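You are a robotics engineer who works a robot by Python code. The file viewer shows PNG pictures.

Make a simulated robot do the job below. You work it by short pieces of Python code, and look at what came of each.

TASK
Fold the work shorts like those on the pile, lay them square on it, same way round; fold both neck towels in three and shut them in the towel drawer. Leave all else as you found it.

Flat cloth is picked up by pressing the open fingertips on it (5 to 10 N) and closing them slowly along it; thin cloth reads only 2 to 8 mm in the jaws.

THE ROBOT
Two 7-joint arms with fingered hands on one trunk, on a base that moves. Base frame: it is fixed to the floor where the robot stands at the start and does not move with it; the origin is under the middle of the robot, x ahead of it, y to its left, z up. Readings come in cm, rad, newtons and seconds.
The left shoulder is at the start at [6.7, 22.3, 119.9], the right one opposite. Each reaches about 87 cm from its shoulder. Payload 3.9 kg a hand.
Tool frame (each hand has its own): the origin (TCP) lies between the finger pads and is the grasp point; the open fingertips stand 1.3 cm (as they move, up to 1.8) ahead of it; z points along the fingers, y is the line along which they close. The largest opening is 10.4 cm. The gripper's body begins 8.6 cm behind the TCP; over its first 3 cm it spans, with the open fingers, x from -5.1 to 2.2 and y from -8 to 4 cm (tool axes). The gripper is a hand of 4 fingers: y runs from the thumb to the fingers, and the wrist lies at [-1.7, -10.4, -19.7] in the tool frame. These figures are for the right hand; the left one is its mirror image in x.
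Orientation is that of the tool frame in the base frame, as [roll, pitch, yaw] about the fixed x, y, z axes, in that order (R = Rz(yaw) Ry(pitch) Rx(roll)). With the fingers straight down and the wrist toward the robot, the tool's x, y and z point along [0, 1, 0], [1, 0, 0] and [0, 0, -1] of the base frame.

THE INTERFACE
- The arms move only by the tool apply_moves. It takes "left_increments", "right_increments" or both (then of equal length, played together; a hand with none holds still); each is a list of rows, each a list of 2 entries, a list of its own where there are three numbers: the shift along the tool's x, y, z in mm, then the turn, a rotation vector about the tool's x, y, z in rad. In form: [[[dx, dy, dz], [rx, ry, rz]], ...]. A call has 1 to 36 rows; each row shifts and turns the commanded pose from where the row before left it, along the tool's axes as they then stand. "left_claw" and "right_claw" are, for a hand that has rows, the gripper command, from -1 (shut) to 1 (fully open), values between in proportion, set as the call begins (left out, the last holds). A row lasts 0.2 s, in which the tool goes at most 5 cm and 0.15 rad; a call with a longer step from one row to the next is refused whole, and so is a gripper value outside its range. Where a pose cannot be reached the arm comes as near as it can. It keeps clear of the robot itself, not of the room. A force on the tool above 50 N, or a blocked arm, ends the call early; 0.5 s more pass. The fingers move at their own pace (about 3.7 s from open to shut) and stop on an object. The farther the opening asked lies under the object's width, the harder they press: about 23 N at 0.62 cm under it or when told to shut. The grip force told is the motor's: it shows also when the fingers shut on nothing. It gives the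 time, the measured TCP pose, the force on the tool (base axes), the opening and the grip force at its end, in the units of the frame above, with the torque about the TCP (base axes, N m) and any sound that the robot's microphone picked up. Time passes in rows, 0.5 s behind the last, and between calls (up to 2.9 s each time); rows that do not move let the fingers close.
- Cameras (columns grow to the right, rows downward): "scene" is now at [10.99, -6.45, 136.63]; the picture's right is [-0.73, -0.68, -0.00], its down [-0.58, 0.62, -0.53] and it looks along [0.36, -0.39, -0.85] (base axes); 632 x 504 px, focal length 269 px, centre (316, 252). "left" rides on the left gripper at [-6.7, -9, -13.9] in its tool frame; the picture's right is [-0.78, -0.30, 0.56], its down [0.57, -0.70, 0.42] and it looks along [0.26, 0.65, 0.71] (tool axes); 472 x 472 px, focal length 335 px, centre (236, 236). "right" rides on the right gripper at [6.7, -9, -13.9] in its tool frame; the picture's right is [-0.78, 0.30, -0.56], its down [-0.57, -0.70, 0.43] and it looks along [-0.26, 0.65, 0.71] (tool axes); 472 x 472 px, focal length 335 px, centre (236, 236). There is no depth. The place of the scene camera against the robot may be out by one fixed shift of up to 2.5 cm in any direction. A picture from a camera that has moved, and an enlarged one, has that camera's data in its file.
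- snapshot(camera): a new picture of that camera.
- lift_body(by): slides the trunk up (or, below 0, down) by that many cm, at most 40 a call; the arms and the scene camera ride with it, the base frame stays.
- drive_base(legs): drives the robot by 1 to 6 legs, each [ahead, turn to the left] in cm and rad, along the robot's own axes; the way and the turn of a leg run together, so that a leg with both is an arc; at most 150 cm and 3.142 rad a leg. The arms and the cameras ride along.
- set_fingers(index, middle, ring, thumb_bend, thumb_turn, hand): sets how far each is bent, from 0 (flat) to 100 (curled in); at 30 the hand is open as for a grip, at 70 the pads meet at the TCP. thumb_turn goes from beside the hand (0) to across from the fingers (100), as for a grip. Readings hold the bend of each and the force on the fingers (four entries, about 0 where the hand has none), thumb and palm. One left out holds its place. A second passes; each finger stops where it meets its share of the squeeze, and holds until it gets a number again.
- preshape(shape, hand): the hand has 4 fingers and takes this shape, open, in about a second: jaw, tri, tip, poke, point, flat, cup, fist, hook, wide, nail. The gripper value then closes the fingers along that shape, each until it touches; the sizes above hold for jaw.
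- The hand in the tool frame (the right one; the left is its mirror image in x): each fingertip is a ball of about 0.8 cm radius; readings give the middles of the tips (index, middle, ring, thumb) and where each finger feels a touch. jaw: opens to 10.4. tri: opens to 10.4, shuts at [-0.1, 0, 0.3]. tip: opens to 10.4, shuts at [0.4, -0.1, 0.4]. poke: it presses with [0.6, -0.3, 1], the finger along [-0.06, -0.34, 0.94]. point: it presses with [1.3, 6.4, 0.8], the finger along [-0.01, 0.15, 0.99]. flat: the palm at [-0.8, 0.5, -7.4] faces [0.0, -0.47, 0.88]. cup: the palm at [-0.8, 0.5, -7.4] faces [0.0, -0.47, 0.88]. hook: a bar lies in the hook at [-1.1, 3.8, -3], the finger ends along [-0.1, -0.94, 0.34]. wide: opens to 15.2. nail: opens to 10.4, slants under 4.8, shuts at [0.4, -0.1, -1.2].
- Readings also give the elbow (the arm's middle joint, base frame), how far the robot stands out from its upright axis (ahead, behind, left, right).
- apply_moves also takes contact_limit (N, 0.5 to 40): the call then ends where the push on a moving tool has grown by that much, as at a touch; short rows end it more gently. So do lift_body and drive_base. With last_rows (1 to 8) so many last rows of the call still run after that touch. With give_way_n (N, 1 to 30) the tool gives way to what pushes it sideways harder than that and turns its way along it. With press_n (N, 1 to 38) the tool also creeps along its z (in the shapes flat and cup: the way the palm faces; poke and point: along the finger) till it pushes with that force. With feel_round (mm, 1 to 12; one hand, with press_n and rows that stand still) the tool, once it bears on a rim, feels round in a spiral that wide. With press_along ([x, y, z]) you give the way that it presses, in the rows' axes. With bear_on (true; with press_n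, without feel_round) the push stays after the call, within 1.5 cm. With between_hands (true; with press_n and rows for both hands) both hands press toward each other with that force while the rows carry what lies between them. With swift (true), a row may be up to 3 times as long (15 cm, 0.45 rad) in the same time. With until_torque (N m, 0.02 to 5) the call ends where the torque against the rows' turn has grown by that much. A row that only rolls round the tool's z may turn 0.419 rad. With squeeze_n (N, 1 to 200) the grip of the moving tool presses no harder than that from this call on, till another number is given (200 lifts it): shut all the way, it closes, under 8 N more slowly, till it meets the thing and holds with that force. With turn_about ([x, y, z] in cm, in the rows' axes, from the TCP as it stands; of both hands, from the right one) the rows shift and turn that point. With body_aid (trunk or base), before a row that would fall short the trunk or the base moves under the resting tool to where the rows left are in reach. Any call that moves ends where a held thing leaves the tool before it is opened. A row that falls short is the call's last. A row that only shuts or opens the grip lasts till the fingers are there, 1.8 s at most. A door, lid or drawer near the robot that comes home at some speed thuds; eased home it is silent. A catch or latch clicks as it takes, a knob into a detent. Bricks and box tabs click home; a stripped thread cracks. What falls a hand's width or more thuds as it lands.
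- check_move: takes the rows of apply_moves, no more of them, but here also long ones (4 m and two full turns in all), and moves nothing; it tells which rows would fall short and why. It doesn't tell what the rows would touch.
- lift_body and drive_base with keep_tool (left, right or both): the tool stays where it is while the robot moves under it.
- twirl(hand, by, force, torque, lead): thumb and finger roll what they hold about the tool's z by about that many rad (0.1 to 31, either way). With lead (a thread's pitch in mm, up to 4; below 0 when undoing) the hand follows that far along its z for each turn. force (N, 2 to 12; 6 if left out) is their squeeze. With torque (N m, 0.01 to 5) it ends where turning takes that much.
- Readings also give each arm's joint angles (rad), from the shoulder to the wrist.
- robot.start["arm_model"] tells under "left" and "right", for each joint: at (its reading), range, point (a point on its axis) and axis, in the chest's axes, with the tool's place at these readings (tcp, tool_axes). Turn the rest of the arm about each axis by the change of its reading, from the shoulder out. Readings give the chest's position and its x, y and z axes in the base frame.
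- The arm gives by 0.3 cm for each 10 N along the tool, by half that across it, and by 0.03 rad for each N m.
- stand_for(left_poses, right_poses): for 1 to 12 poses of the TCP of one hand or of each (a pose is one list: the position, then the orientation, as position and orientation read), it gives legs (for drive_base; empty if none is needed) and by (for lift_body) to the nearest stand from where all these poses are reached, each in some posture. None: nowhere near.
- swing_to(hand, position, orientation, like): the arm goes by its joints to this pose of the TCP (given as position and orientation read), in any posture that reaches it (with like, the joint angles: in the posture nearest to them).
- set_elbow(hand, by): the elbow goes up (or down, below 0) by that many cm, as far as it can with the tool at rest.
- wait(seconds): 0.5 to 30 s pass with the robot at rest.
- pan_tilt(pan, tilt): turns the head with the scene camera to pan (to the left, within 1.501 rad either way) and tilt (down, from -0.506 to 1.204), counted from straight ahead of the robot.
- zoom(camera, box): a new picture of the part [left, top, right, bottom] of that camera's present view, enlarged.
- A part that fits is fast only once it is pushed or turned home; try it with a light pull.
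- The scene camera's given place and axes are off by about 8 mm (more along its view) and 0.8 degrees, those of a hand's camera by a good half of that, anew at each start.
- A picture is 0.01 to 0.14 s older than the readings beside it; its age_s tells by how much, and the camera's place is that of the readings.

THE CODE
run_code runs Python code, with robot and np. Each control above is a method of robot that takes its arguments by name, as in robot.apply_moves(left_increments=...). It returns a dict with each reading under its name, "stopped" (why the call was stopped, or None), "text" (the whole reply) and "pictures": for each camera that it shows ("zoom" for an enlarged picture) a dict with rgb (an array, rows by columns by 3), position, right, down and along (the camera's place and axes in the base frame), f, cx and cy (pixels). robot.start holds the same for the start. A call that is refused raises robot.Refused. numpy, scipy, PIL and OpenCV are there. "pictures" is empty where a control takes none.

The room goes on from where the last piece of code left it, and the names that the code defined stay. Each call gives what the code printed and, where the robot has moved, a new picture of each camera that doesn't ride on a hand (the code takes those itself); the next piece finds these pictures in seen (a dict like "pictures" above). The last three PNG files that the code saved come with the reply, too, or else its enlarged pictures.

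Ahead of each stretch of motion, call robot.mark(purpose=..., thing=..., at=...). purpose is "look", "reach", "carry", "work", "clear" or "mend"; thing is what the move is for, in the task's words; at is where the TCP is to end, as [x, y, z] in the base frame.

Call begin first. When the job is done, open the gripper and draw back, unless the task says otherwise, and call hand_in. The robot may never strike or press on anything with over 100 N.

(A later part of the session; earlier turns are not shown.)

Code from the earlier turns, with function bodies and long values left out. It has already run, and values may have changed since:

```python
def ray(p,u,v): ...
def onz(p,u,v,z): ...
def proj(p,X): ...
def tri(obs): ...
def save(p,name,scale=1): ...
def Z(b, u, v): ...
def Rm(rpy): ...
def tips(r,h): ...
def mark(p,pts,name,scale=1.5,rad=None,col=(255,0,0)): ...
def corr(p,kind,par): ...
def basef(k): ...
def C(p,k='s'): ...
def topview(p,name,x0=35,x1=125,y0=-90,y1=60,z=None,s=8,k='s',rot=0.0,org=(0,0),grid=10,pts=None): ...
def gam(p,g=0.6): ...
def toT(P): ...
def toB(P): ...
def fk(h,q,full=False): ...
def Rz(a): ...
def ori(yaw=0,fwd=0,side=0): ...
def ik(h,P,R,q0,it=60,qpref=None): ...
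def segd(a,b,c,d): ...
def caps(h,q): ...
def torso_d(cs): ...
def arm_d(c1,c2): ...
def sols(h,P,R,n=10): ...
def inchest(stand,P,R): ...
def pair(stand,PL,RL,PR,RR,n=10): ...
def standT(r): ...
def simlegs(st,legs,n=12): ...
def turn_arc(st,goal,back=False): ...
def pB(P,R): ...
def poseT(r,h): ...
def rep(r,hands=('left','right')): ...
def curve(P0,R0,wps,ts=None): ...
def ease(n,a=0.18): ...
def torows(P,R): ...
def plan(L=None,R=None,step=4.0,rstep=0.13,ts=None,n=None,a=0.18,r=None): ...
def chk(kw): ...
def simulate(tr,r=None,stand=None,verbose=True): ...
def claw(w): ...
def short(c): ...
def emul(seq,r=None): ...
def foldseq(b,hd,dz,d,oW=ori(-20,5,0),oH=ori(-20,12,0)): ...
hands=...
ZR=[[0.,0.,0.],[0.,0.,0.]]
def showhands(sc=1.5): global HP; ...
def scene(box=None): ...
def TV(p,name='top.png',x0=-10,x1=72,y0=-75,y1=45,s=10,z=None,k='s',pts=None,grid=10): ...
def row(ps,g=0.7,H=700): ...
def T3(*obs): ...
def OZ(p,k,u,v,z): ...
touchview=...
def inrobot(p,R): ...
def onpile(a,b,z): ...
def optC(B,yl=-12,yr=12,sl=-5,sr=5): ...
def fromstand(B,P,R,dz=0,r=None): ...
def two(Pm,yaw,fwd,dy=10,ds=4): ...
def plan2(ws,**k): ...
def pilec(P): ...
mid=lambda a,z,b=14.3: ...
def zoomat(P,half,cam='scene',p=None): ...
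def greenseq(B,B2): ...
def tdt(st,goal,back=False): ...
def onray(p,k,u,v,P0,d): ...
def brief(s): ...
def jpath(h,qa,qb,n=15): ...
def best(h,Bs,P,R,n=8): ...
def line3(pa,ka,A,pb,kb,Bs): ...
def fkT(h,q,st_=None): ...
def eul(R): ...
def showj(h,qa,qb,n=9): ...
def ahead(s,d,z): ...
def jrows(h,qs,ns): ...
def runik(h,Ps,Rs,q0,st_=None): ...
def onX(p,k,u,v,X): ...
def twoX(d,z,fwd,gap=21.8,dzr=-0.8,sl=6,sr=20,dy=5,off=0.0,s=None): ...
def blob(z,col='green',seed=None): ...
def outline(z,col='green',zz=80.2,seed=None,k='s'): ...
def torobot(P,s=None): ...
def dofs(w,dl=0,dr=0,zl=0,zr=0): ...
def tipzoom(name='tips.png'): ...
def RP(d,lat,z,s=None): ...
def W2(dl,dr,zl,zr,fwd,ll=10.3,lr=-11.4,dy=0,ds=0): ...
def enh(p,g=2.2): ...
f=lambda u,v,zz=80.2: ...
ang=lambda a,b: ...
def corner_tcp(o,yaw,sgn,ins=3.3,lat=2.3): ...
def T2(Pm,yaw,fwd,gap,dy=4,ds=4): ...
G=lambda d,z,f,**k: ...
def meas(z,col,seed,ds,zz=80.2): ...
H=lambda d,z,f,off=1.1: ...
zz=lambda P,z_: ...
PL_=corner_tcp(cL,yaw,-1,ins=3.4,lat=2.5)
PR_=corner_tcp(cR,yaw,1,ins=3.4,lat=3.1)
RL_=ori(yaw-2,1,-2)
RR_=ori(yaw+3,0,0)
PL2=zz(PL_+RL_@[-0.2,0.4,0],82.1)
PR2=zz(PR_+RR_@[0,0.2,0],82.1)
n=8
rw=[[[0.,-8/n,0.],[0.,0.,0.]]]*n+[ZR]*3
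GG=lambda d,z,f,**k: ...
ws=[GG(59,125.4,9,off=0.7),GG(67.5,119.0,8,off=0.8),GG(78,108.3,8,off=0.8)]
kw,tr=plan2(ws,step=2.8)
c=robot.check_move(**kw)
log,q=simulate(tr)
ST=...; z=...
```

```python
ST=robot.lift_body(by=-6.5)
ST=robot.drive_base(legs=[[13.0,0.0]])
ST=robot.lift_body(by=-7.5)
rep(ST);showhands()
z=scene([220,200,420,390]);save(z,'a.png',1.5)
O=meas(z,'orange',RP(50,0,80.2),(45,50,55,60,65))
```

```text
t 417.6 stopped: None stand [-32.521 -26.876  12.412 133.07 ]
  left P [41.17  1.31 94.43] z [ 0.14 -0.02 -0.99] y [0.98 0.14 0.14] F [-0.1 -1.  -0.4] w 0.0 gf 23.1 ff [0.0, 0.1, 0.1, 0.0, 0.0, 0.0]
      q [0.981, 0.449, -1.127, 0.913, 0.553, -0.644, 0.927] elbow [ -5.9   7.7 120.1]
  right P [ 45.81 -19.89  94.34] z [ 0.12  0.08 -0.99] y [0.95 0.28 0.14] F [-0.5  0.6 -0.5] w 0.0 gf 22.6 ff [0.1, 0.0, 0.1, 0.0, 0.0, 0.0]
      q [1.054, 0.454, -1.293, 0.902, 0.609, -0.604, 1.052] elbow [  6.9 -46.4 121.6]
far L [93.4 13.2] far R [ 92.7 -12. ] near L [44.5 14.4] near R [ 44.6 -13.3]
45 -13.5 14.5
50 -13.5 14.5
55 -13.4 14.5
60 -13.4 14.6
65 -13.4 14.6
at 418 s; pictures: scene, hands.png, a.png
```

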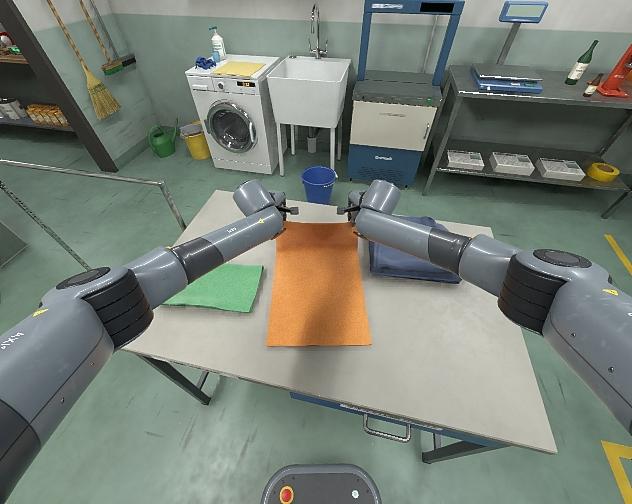

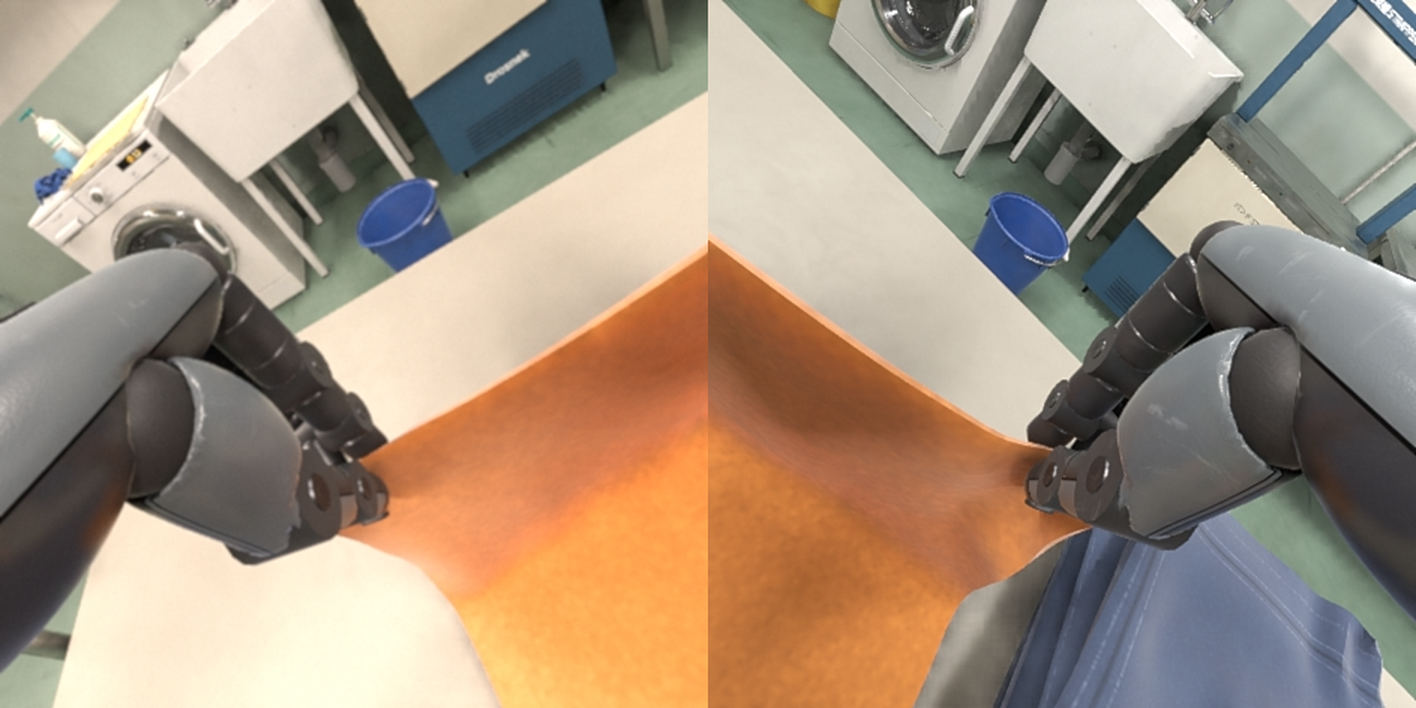

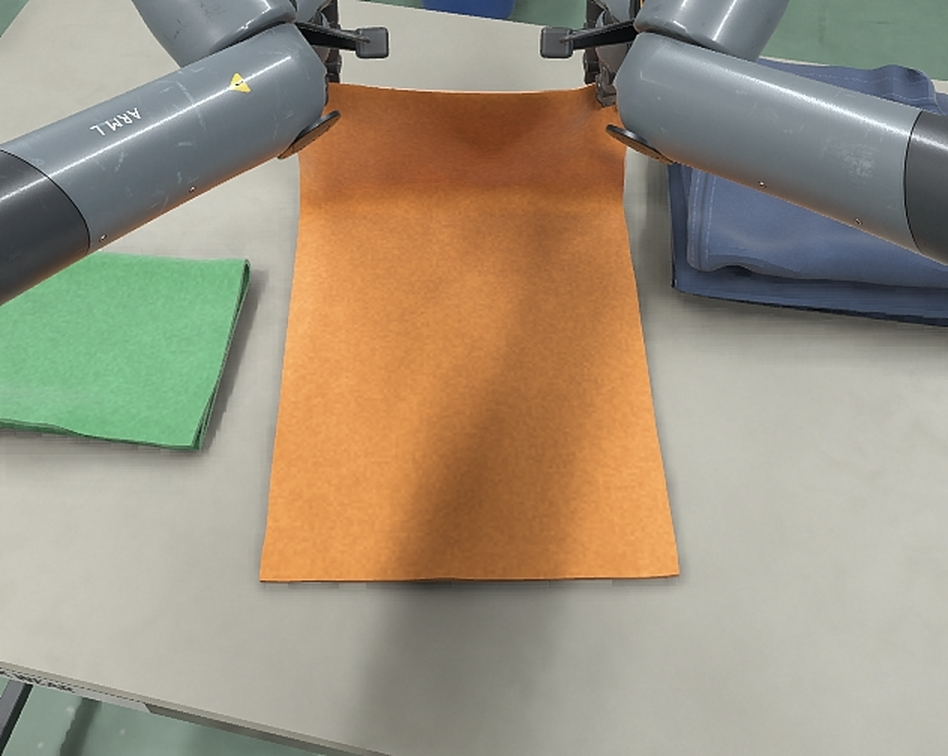

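```python
robot.mark(purpose='work',thing='orange neck towel: fold the far third over',at=[float(x) for x in toB(RP(68.3,11.6,83.4))])
ws=[GG(76.6,90.8,16,off=0.75,gap=21.8),GG(72.3,87.0,22,off=0.75,gap=21.9,sl=2,sr=2),GG(68.3,83.3,26,off=0.75,gap=22.0,sl=1,sr=1)]
kw,tr=plan2(ws,step=1.7);c=robot.check_move(**kw);print(len(kw['left_increments']),short(c))
if 'every row' in c['text']: ST=robot.apply_moves(**kw)
rep(ST);showhands()
z=scene([245,230,395,360]);save(enh(z,1.0),'a.png',1.5)
O=meas(z,'orange',RP(50,0,80.2),(45,50,55,60,72,76),zz=80.2)
```

```text
11 every row is in reach
t 420.5 stopped: None stand [-32.529 -26.887  12.412 133.08 ]
  left P [31.57 -0.91 83.19] z [ 0.43  0.07 -0.9 ] y [0.89 0.13 0.44] F [ 0.7 -3.3 -0.2] w 0.0 gf 23.0 ff [0.1, 0.0, 0.0, 0.0, 0.1, 0.0]
      q [0.456, 0.379, -0.883, 0.976, -0.822, -0.447, 1.731] elbow [-17.1   6.9 109.2]
  right P [ 36.28 -22.16  83.28] z [ 0.42  0.11 -0.9 ] y [0.86 0.26 0.44] F [-0.5  3.7  0.1] w 0.0 gf 23.5 ff [0.1, 0.0, 0.0, 0.0, 0.0, 0.0]
      q [0.555, 0.433, -1.089, 0.981, -0.73, -0.524, 1.855] elbow [ -2.  -51.3 110.9]
  > left joints allow a turn about the tool's z of: [1.745, -1.571]
  > right joints allow a turn about the tool's z of: [1.571, -1.745]
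far L [79.4 14.4] far R [ 79.3 -13.3] near L [44.5 14.4] near R [ 44.6 -13.4]
45 -13.5 14.5
50 -13.5 14.5
55 -13.4 14.4
60 -12.8 13.5
72 -9.8 10.7
76 -10.1 11.2
at 421 s; pictures: scene, hands.png, a.png
```

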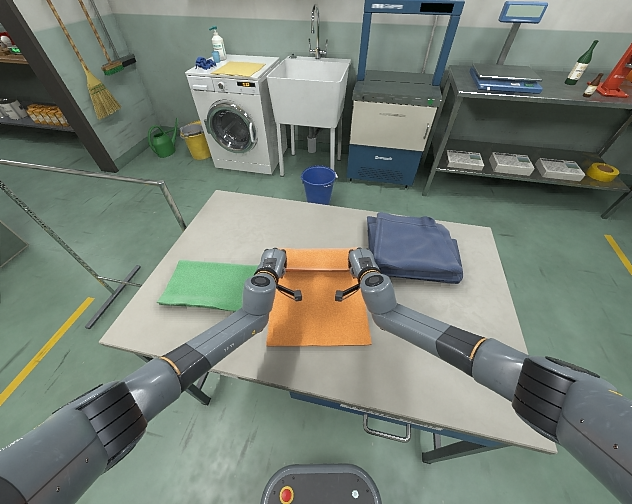

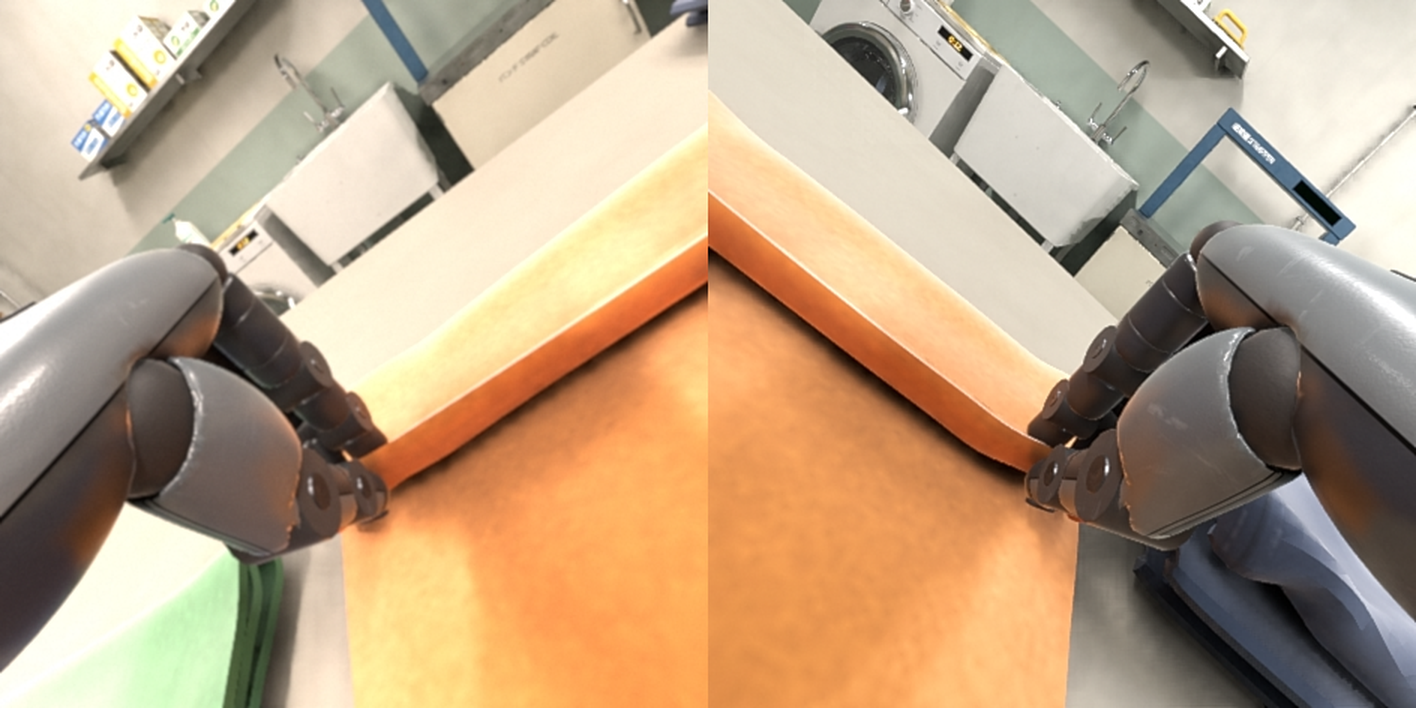

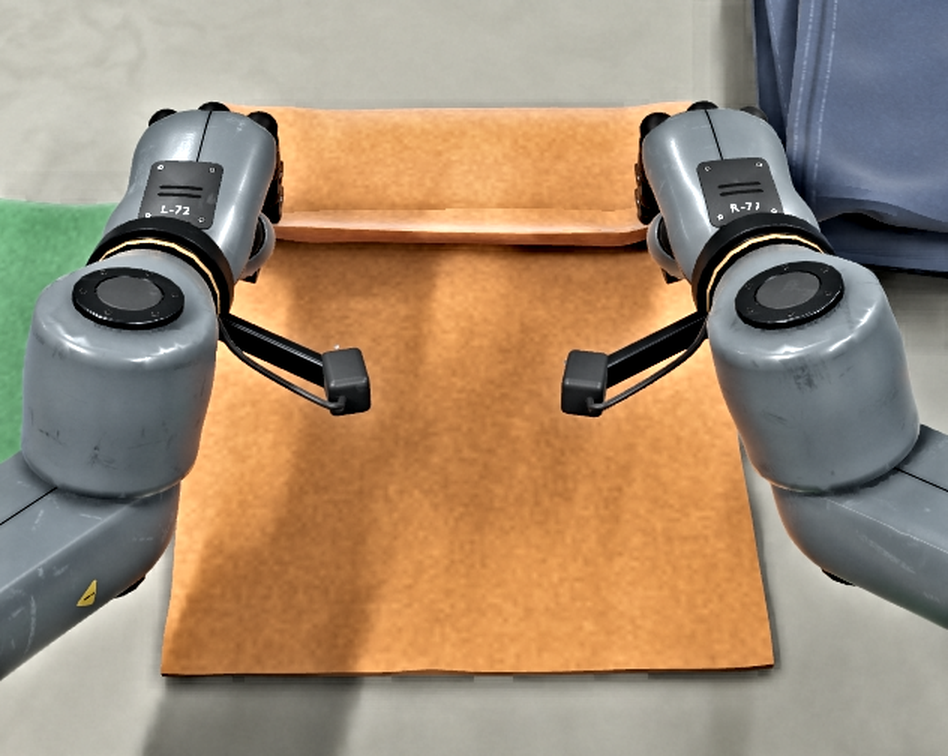

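```python
robot.mark(purpose='work',thing='orange neck towel: brush the turned-back edge flat',at=[float(x) for x in toB(RP(58,11,84))])
kw,tr=plan2([GG(68.7,83.6,2,off=0.75,gap=21.8,sl=1,sr=1,dy=2)],n=7,a=0.3)
for h in ('left','right'): kw[h+'_increments']=[ZR]*1+kw[h+'_increments']+[ZR]
print(short(robot.check_move(**kw)))
ST=robot.apply_moves(**kw,left_claw=claw(4.1),right_claw=claw(4.1))
rep(ST);showhands()
z=scene([245,230,395,360]);save(enh(z,1.0),'a.png',1.5)
```

```text
every row is in reach
t 423.7 stopped: None stand [-32.563 -26.862  12.412 133.02 ]
  left P [32.03 -0.69 83.68] z [ 0.04 -0.01 -1.  ] y [0.98 0.18 0.03] F [-0.2 -0.4 -0.3] w 4.18 gf 0.0 ff [0.0, 0.0, 0.1, 0.1, 0.1, 0.0]
      q [0.707, 0.433, -1.054, 1.058, 0.291, -0.726, 1.042] elbow [-11.3   8.1 113.7]
  right P [ 36.81 -22.1   83.59] z [ 0.03  0.03 -1.  ] y [0.97 0.25 0.03] F [-0.2  0.2 -0.5] w 4.08 gf 0.0 ff [0.1, 0.0, 0.0, 0.0, 0.1, 0.0]
      q [0.791, 0.456, -1.222, 1.051, 0.337, -0.702, 1.187] elbow [  2.9 -49.4 115.3]
  > left joints allow a turn about the tool's z of: [0.524, -1.047]
  > right joints allow a turn about the tool's z of: [1.047, -0.524]
at 424 s; pictures: scene, hands.png, a.png
```

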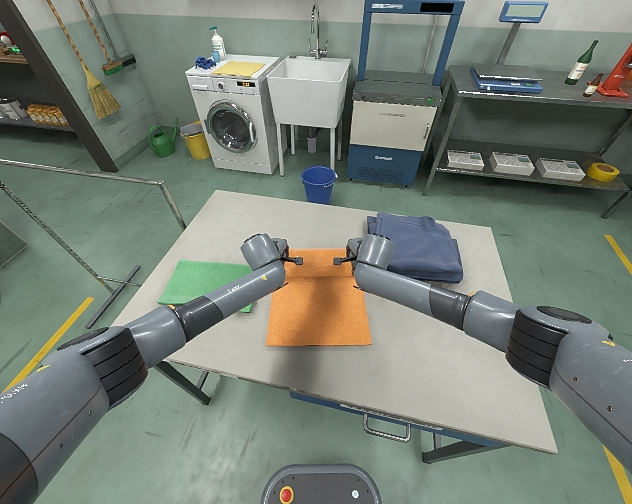

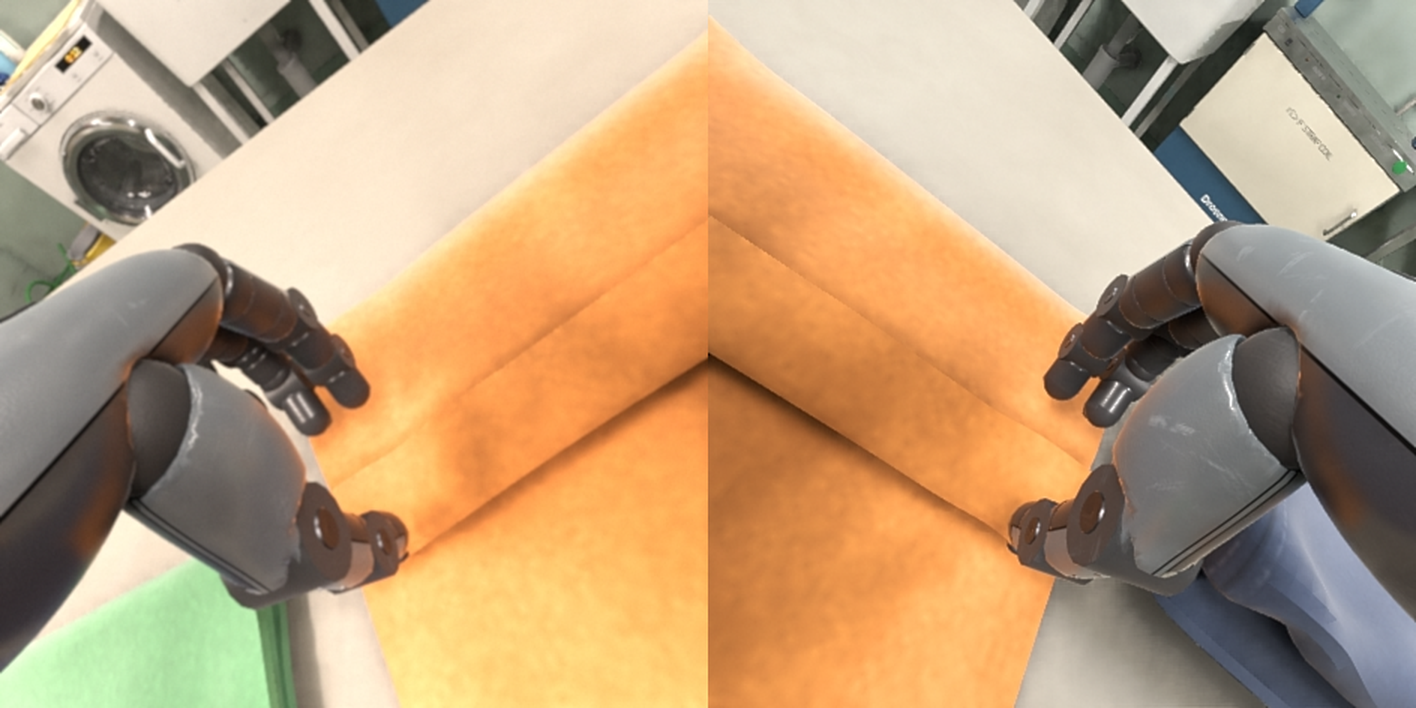

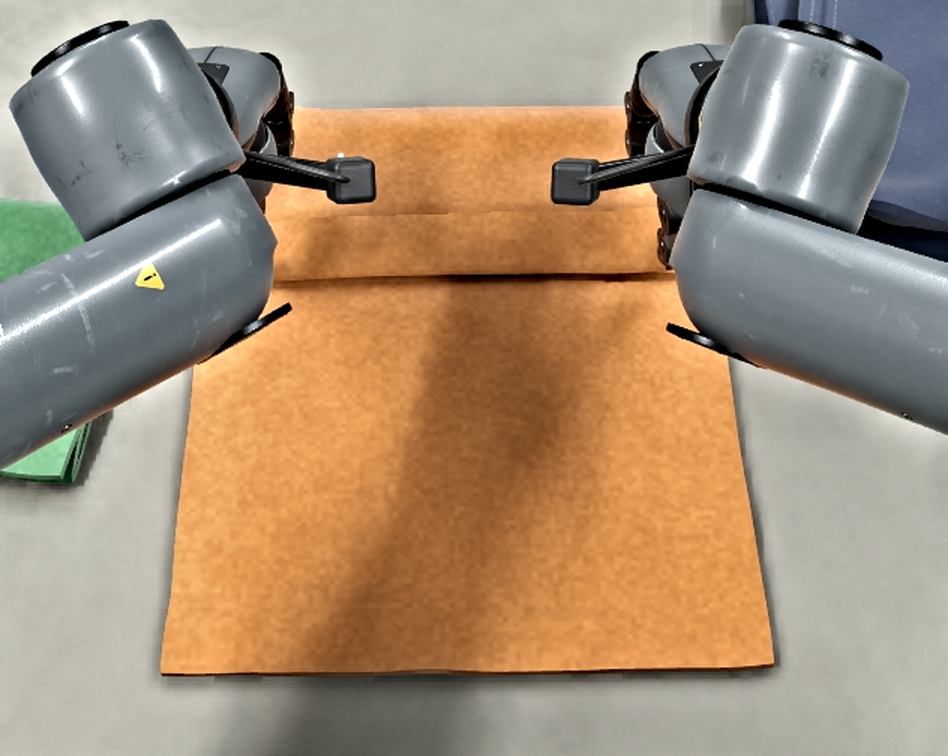

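```python
print([torobot(OZ(z,'s',u/1.5,v/1.5,z_)).round(1) for u,v,z_ in [(480,212,81.4),(480,275,82.2),(480,107,81.5)]])
g_=dict(off=0.6,gap=20.8,sl=0,sr=0,dy=2)
ws=[GG(68.6,83.0,-6,**g_),GG(65.3,83.0,-8,**g_),GG(61.8,83.3,-8,**g_),GG(58.5,83.8,-8,**g_)]
kw,tr=plan2(ws,n=12);c=robot.check_move(**kw);print(short(c))
if 'every row' in c['text']:
    ST=robot.apply_moves(**kw)
    rep(ST);showhands()
    z=scene([245,230,395,360]);save(enh(z,1.0),'a.png',1.5)
```

```text
[array([[70.1, -0.6]]), array([[65.2, -0.5]]), array([[77.8, -0.8]])]
every row is in reach
t 426.8 stopped: None stand [-32.542 -26.869  12.412 133.06 ]
  left P [22.31 -3.42 83.71] z [-0.14 -0.03 -0.99] y [ 0.97  0.18 -0.14] F [-0.  -0.4 -0.6] w 4.08 gf 0.0 ff [0.0, 0.0, 0.0, 0.1, 0.0, 0.1]
      q [0.567, 0.586, -1.058, 1.473, 0.36, -1.012, 1.059] elbow [-15.9  12.1 112.9]
  right P [ 26.69 -23.87  83.73] z [-0.13 -0.03 -0.99] y [ 0.96  0.24 -0.14] F [ 0.2 -0.4 -0.2] w 4.08 gf 0.1 ff [0.0, 0.0, 0.1, 0.0, 0.0, 0.0]
      q [0.682, 0.632, -1.227, 1.48, 0.408, -0.981, 1.201] elbow [  1.2 -55.2 115.2]
  > left joints allow a turn about the tool's z of: [1.745, -0.873]
  > right joints allow a turn about the tool's z of: [0.873, -0.873]
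at 427 s; pictures: scene, hands.png, a.png
```

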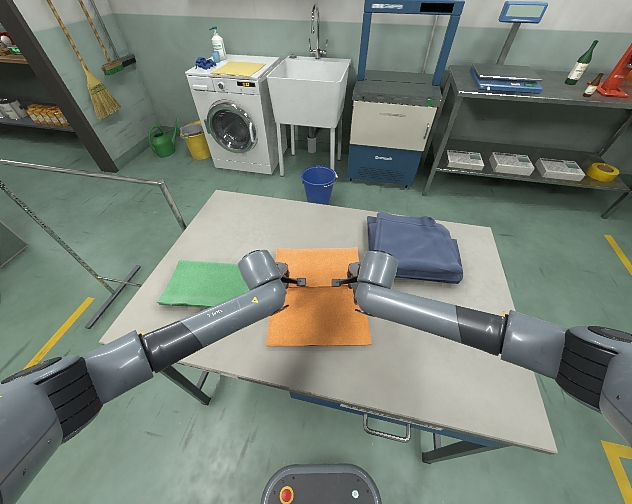

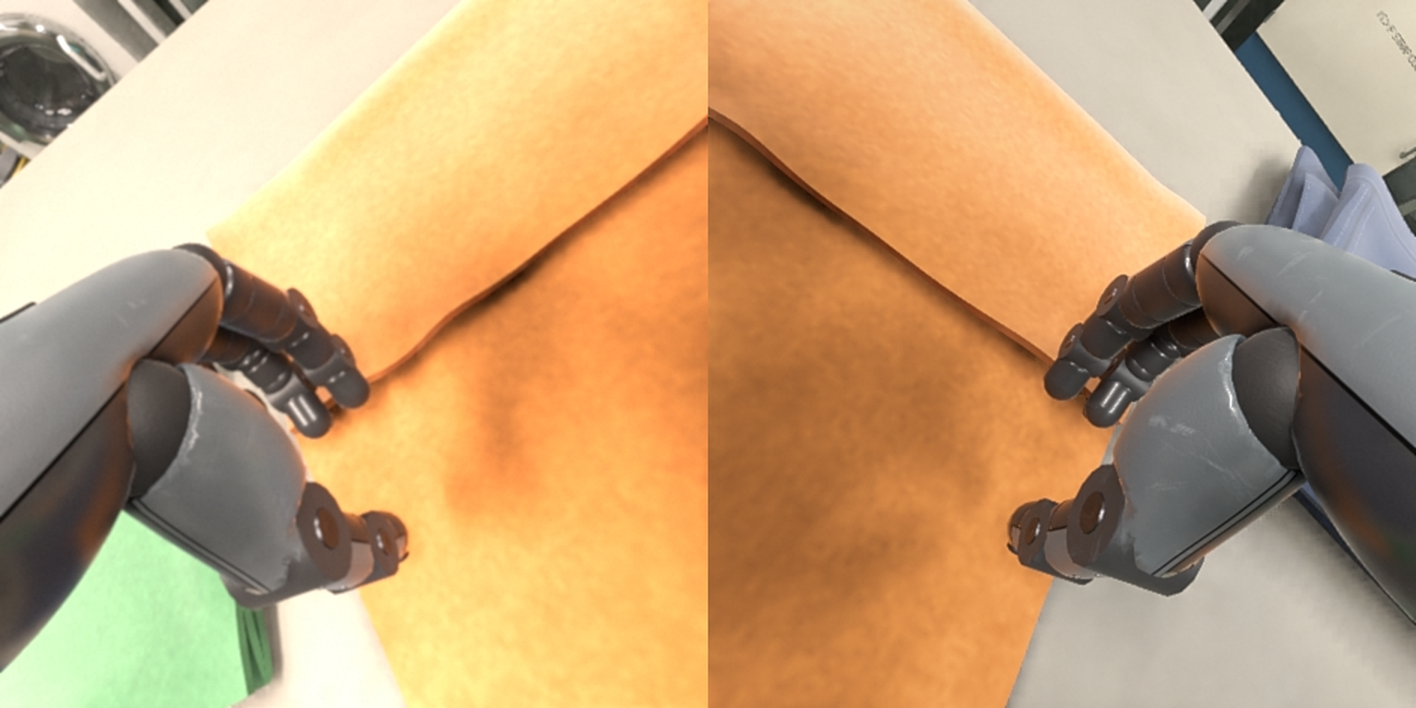

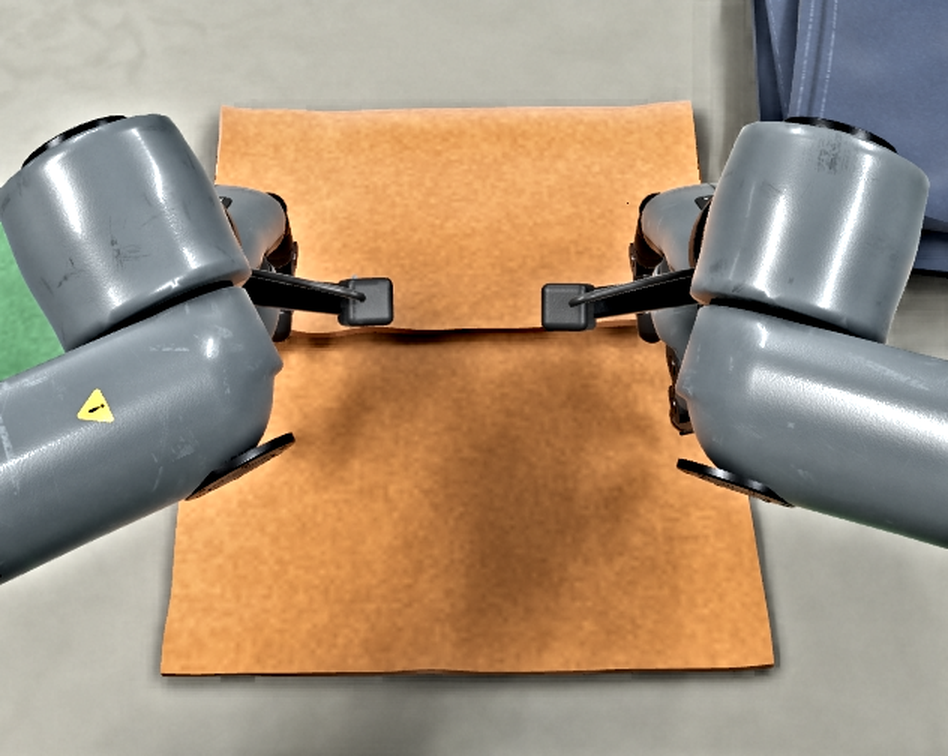

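```python
print([torobot(OZ(z,'s',u/1.5,v/1.5,z_)).round(1) for u,v,z_ in [(300,334,80.8),(480,330,80.8),(620,322,80.8),(162,673,80.2),(775,665,80.2)]])
robot.mark(purpose='reach',thing='orange neck towel, near corners',at=[float(x) for x in toB(RP(48.1,11.8,81.4))])
ws=[W2(53,53,85,85,-3,ll=11.4,lr=-10.4,dy=2,ds=1),W2(48.2,48.3,83.2,83.2,1,ll=11.8,lr=-10.8,dy=1,ds=0)]
kw,tr=plan2(ws,step=2.2);print(short(robot.check_move(**kw)))
ST=robot.apply_moves(**kw);rep(ST);HP=hands();touchview(80.6)
```

```text
[array([[62.4,  9.1]]), array([[62.6, -0.4]]), array([[63. , -7.9]]), array([[44.5, 14.3]]), array([[ 44.6, -13.5]])]
every row is in reach
t 428.5 stopped: None stand [-32.563 -26.862  12.412 133.01 ]
  left P [12.01 -5.07 83.25] z [ 0.02  0.01 -1.  ] y [0.98 0.2  0.02] F [-0.2 -0.7 -0.3] w 4.08 gf 0.1 ff [0.0, 0.1, 0.0, 0.1, 0.0, 0.0]
      q [0.265, 0.742, -1.108, 1.82, -0.112, -1.03, 1.346] elbow [-25.4  15.1 111.2]
  right P [ 16.92 -26.99  83.21] z [ 0.02  0.   -1.  ] y [0.97 0.23 0.02] F [ 0.  -0.1  0.1] w 4.08 gf 0.1 ff [0.1, 0.1, 0.0, 0.0, 0.0, 0.0]
      q [0.417, 0.799, -1.276, 1.822, -0.066, -1.037, 1.497] elbow [ -4.9 -62.  113.5]
  > left joints allow a turn about the tool's z of: [1.222, -1.047]
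  > right joints allow a turn about the tool's z of: [1.047, -6.283]
at 429 s; pictures: scene, hands.png
```

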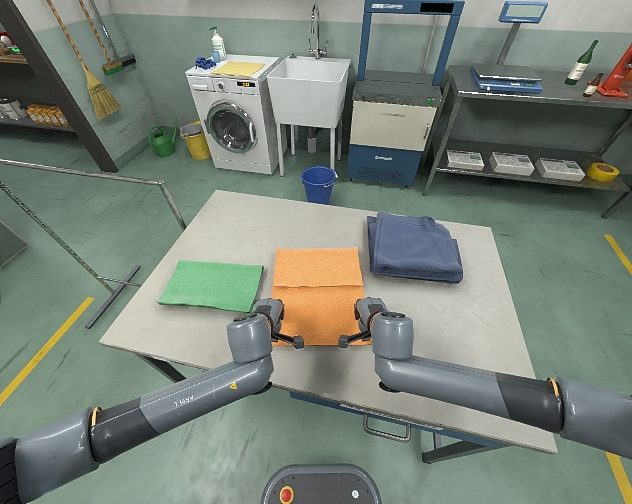

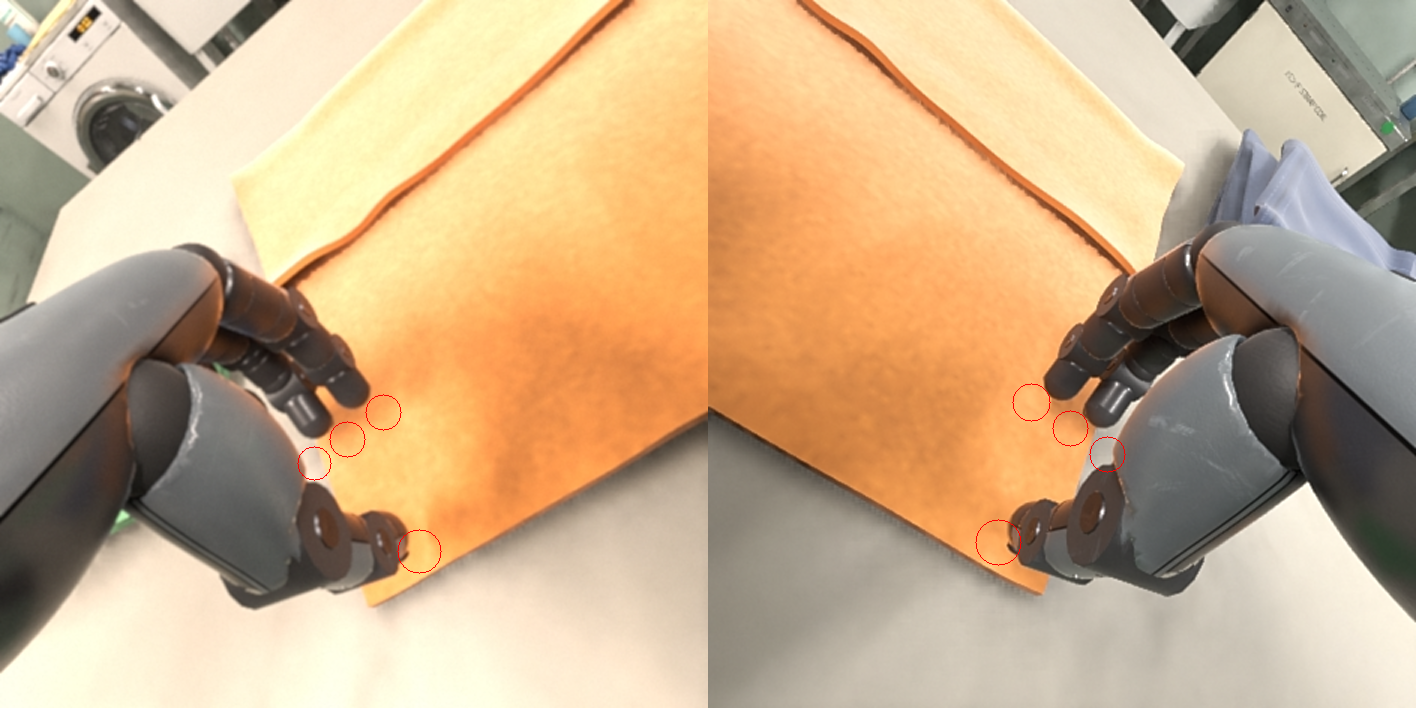

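```python
kw,tr=plan2([W2(48.15,48.15,82.1,82.1,0,ll=11.8,lr=-10.8,dy=1,ds=0)],n=2)
ST=robot.apply_moves(**kw)
ST=robot.apply_moves(left_increments=[ZR]*5,right_increments=[ZR]*5,press_n=8)
n=8;rw=[[[0.,12/n,0.],[0.,0.,0.]]]*n+[ZR]*3
ST=robot.apply_moves(left_increments=rw,right_increments=rw,press_n=8,left_claw=-1,right_claw=-1)
rep(ST);print(ST['left_fingertips'],ST['right_fingertips']);showhands()
z=scene([245,230,395,360]);save(enh(z,1.0),'a.png',1.5)
```

```text
t 433.2 stopped: None stand [-32.774 -26.943  12.412 133.02 ]
  left P [13.1  -4.92 81.23] z [ 0.01 -0.01 -1.  ] y [0.98 0.2  0.01] F [-1.4 -1.4  8.5] w 0.0 gf 22.7 ff [0.0, 0.1, 0.0, 0.0, 0.1, 0.0]
      q [0.286, 0.696, -1.107, 1.719, -0.082, -0.972, 1.332] elbow [-24.5  14.2 110.7]
  right P [ 17.85 -26.72  81.68] z [ 0.  0. -1.] y [0.97 0.23 0.01] F [-1.1  0.6  8.1] w 0.0 gf 23.3 ff [0.1, 0.0, 0.0, 0.1, 0.0, 0.1]
      q [0.428, 0.759, -1.272, 1.738, -0.045, -0.99, 1.484] elbow [ -4.6 -60.9 112.9]
  > left joints allow a turn about the tool's z of: [6.283, -1.047]
  > right joints allow a turn about the tool's z of: [1.222, -6.283]
[[-0.68, 0.69, 0.55], [1.08, 0.75, 0.56], [2.98, 0.08, 0.07], [0.11, -1.09, 0.39]] [[0.68, 0.4, 0.53], [-1.1, 0.51, 0.42], [-2.9, 0.09, -0.01], [-0.11, -1.18, 0.39]]
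at 433 s; pictures: scene, hands.png, a.png
```

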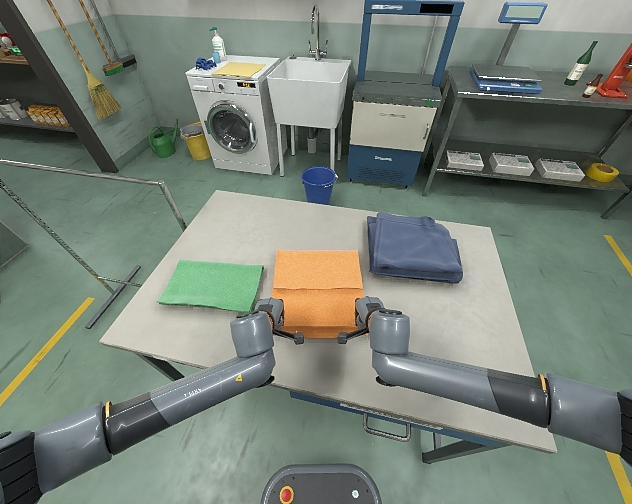

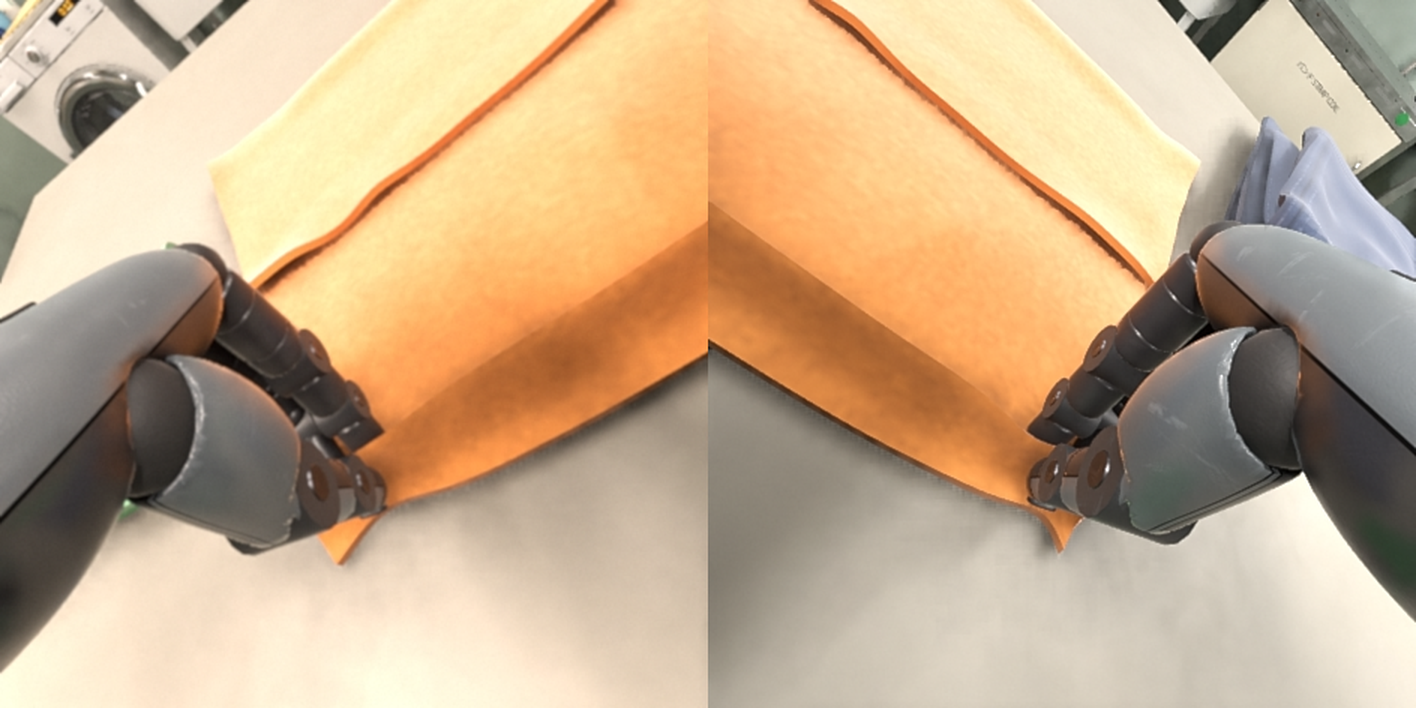

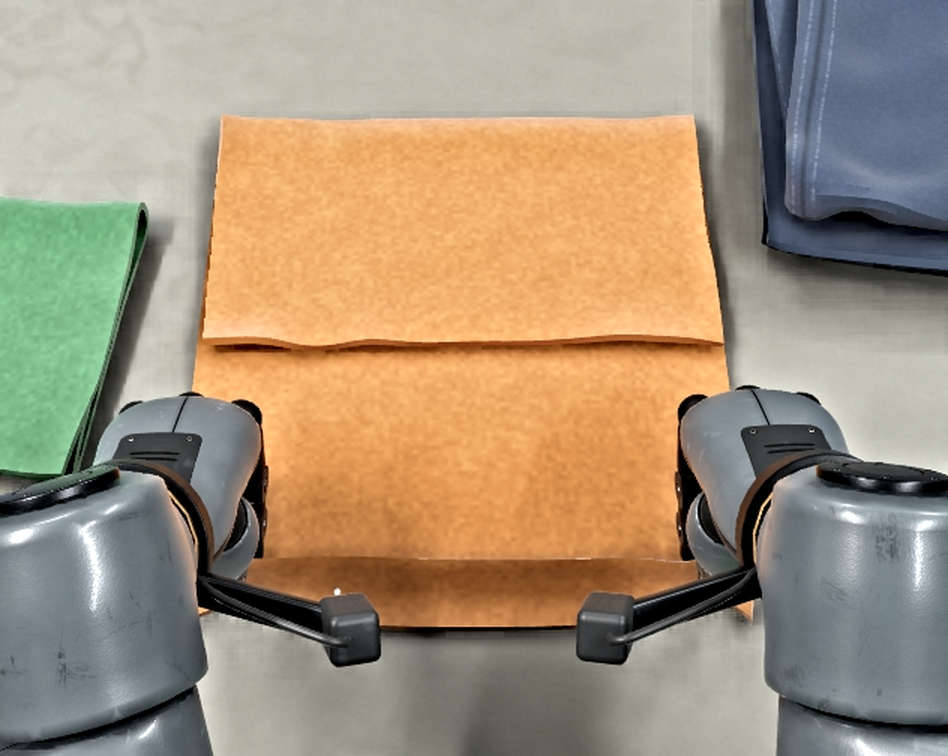

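```python
print([torobot(OZ(z,'s',u/1.5,v/1.5,z_)).round(1) for u,v,z_ in [(204,340,80.8),(480,341,80.8),(722,341,80.8),(222,116,81.5),(480,119,81.5),(694,115,81.5)]])
robot.mark(purpose='work',thing='orange neck towel: fold the near third over',at=[float(x) for x in toB(RP(71,11.7,83.8))])
ws=[W2(51.3,51.3,85.5,85.6,-2,ll=11.7,lr=-10.7,dy=2,ds=1),W2(55.5,55.5,89.8,89.8,-8,ll=11.6,lr=-10.6,dy=3,ds=1)]
kw,tr=plan2(ws,step=1.8);print(short(robot.check_move(**kw)))
ST=robot.apply_moves(**kw)
if ST['stopped'] is None:
    ST=robot.drive_base(legs=[[10.0,0.0]])
rep(ST);showhands()
z=scene([235,255,405,402]);save(enh(z,1.0),'a.png',1.5)
```

```text
[array([[62.3, 14.1]]), array([[62. , -0.4]]), array([[ 61.9, -13.2]]), array([[77.5, 14.4]]), array([[77.1, -0.7]]), array([[ 77.2, -13.3]])]
every row is in reach
t 436.2 stopped: None stand [-21.573 -24.471  12.389 133.05 ]
  left P [29.65 -1.22 88.94] z [-0.15 -0.05 -0.99] y [ 0.97  0.16 -0.16] F [ 0.1 -0.8 -0.8] w 0.0 gf 22.5 ff [0.0, 0.0, 0.0, 0.1, 0.0, 0.0]
      q [0.522, 0.728, -1.0, 1.765, 0.41, -1.152, 1.063] elbow [ -8.2  17.6 114.3]
  right P [ 34.49 -23.18  89.  ] z [-0.15 -0.02 -0.99] y [ 0.95  0.26 -0.15] F [-0.   0.3 -0.9] w 0.0 gf 23.1 ff [0.0, 0.1, 0.0, 0.1, 0.0, 0.0]
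      q [0.665, 0.801, -1.182, 1.777, 0.463, -1.096, 1.215] elbow [ 10.9 -57.4 117.4]
at 437 s; pictures: scene, hands.png, a.png
```

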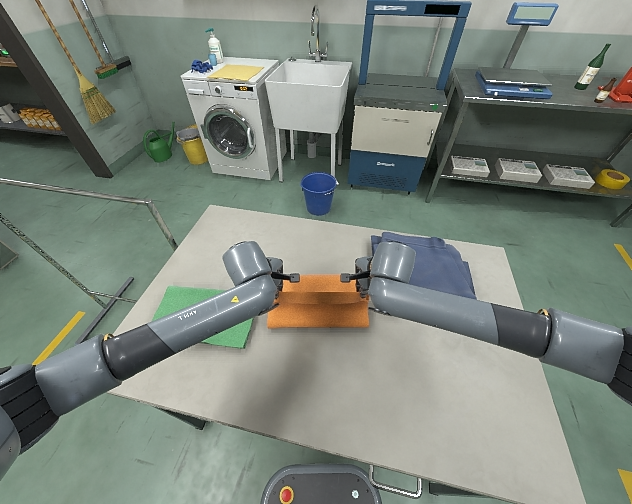

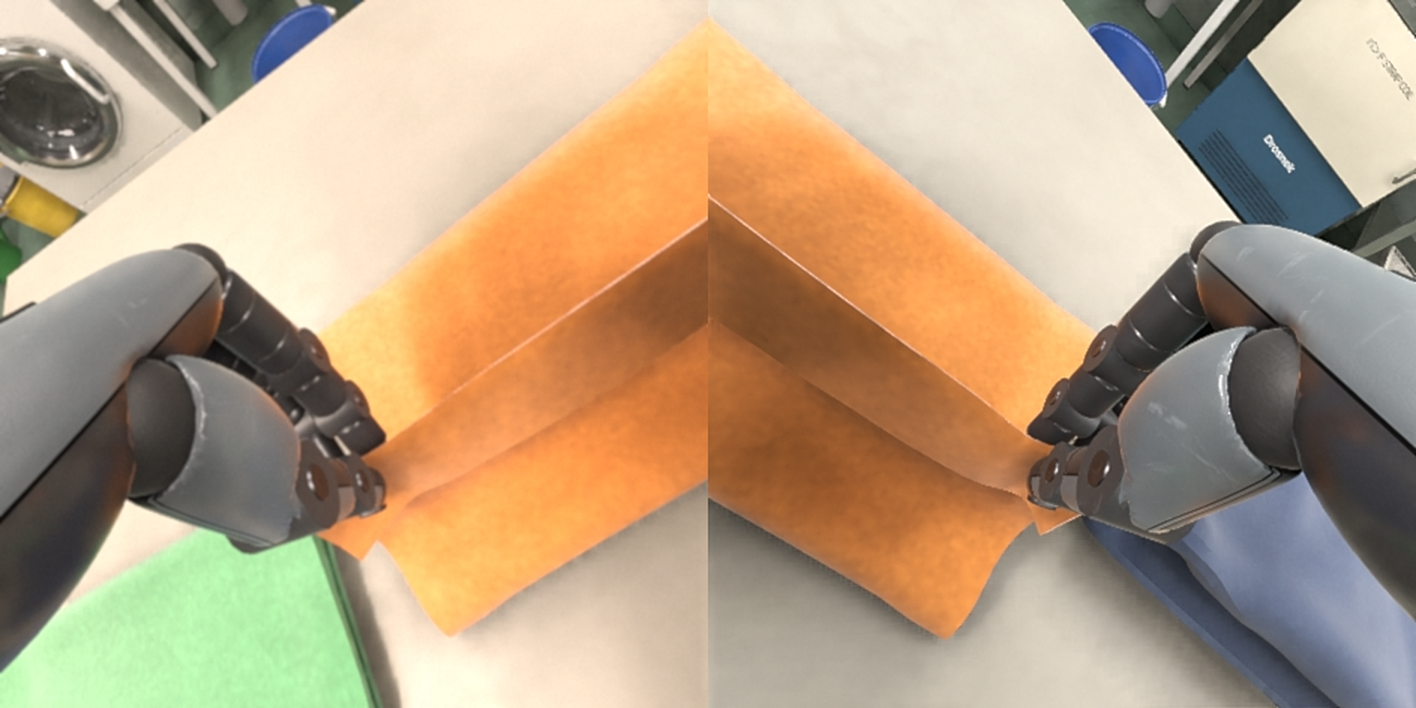

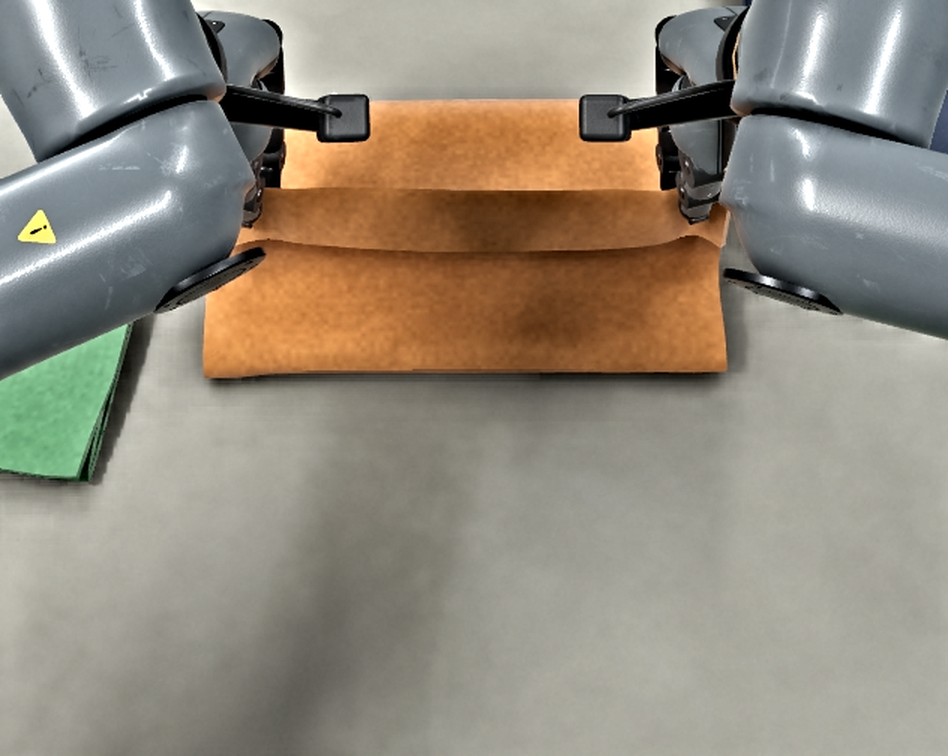

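```python
M=[torobot(OZ(z,'s',u/1.5,v/1.5,z_))[0].round(1) for u,v,z_ in [(204,376,80.7),(480,371,80.7),(726,372,80.7),(480,100,81.5)]];print(M)
dn=M[1][0];df=M[3][0];lc=(M[0][1]+M[2][1])/2;print(dn,df,lc,torobot(poseT(ST,'left')[0]),torobot(poseT(ST,'right')[0]))
dt=df-6.0
ws=[W2((55+dt)/2+0.3,(55+dt)/2+0.3,86.8,86.8,-14,ll=lc+11.1,lr=lc-11.1,dy=2,ds=1),W2(dt,dt,83.9,83.9,-20,ll=lc+11.15,lr=lc-11.15,dy=2,ds=1)]
kw,tr=plan2(ws,step=1.4);c=robot.check_move(**kw);print(short(c))
if 'every row' in c['text']: ST=robot.apply_moves(**kw)
rep(ST);showhands()
z=scene([245,245,395,365]);save(enh(z,1.0),'a.png',1.5)
```

```text
[array([48.2, 14.5]), array([48.4, -0.2]), array([ 48.2, -13.3]), array([65.8, -0.6])]
48.4 65.8 0.5999999999999996 [[55.016 11.717]] [[ 55.032 -10.771]]
every row is in reach
t 439.0 stopped: None stand [-22.475 -24.663  12.388 133.   ]
  left P [33.79 -0.35 84.26] z [-0.33 -0.09 -0.94] y [ 0.93  0.17 -0.34] F [-0.2 -0.6 -0.8] w 0.0 gf 22.6 ff [0.1, 0.0, 0.1, 0.0, 0.0, 0.0]
      q [0.703, 0.522, -1.016, 1.293, 0.688, -1.11, 0.853] elbow [ -2.   12.6 114.7]
  right P [ 38.54 -22.    84.31] z [-0.33 -0.06 -0.94] y [ 0.91  0.24 -0.34] F [-0.3 -0.3 -0.1] w 0.0 gf 23.4 ff [0.0, 0.1, 0.0, 0.0, 0.0, 0.1]
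      q [0.81, 0.567, -1.192, 1.306, 0.78, -1.049, 0.962] elbow [ 13.7 -49.9 117. ]
  > left joints allow a turn about the tool's z of: [1.222, -1.047]
  > right joints allow a turn about the tool's z of: [1.047, -1.222]
at 439 s; pictures: scene, hands.png, a.png
```

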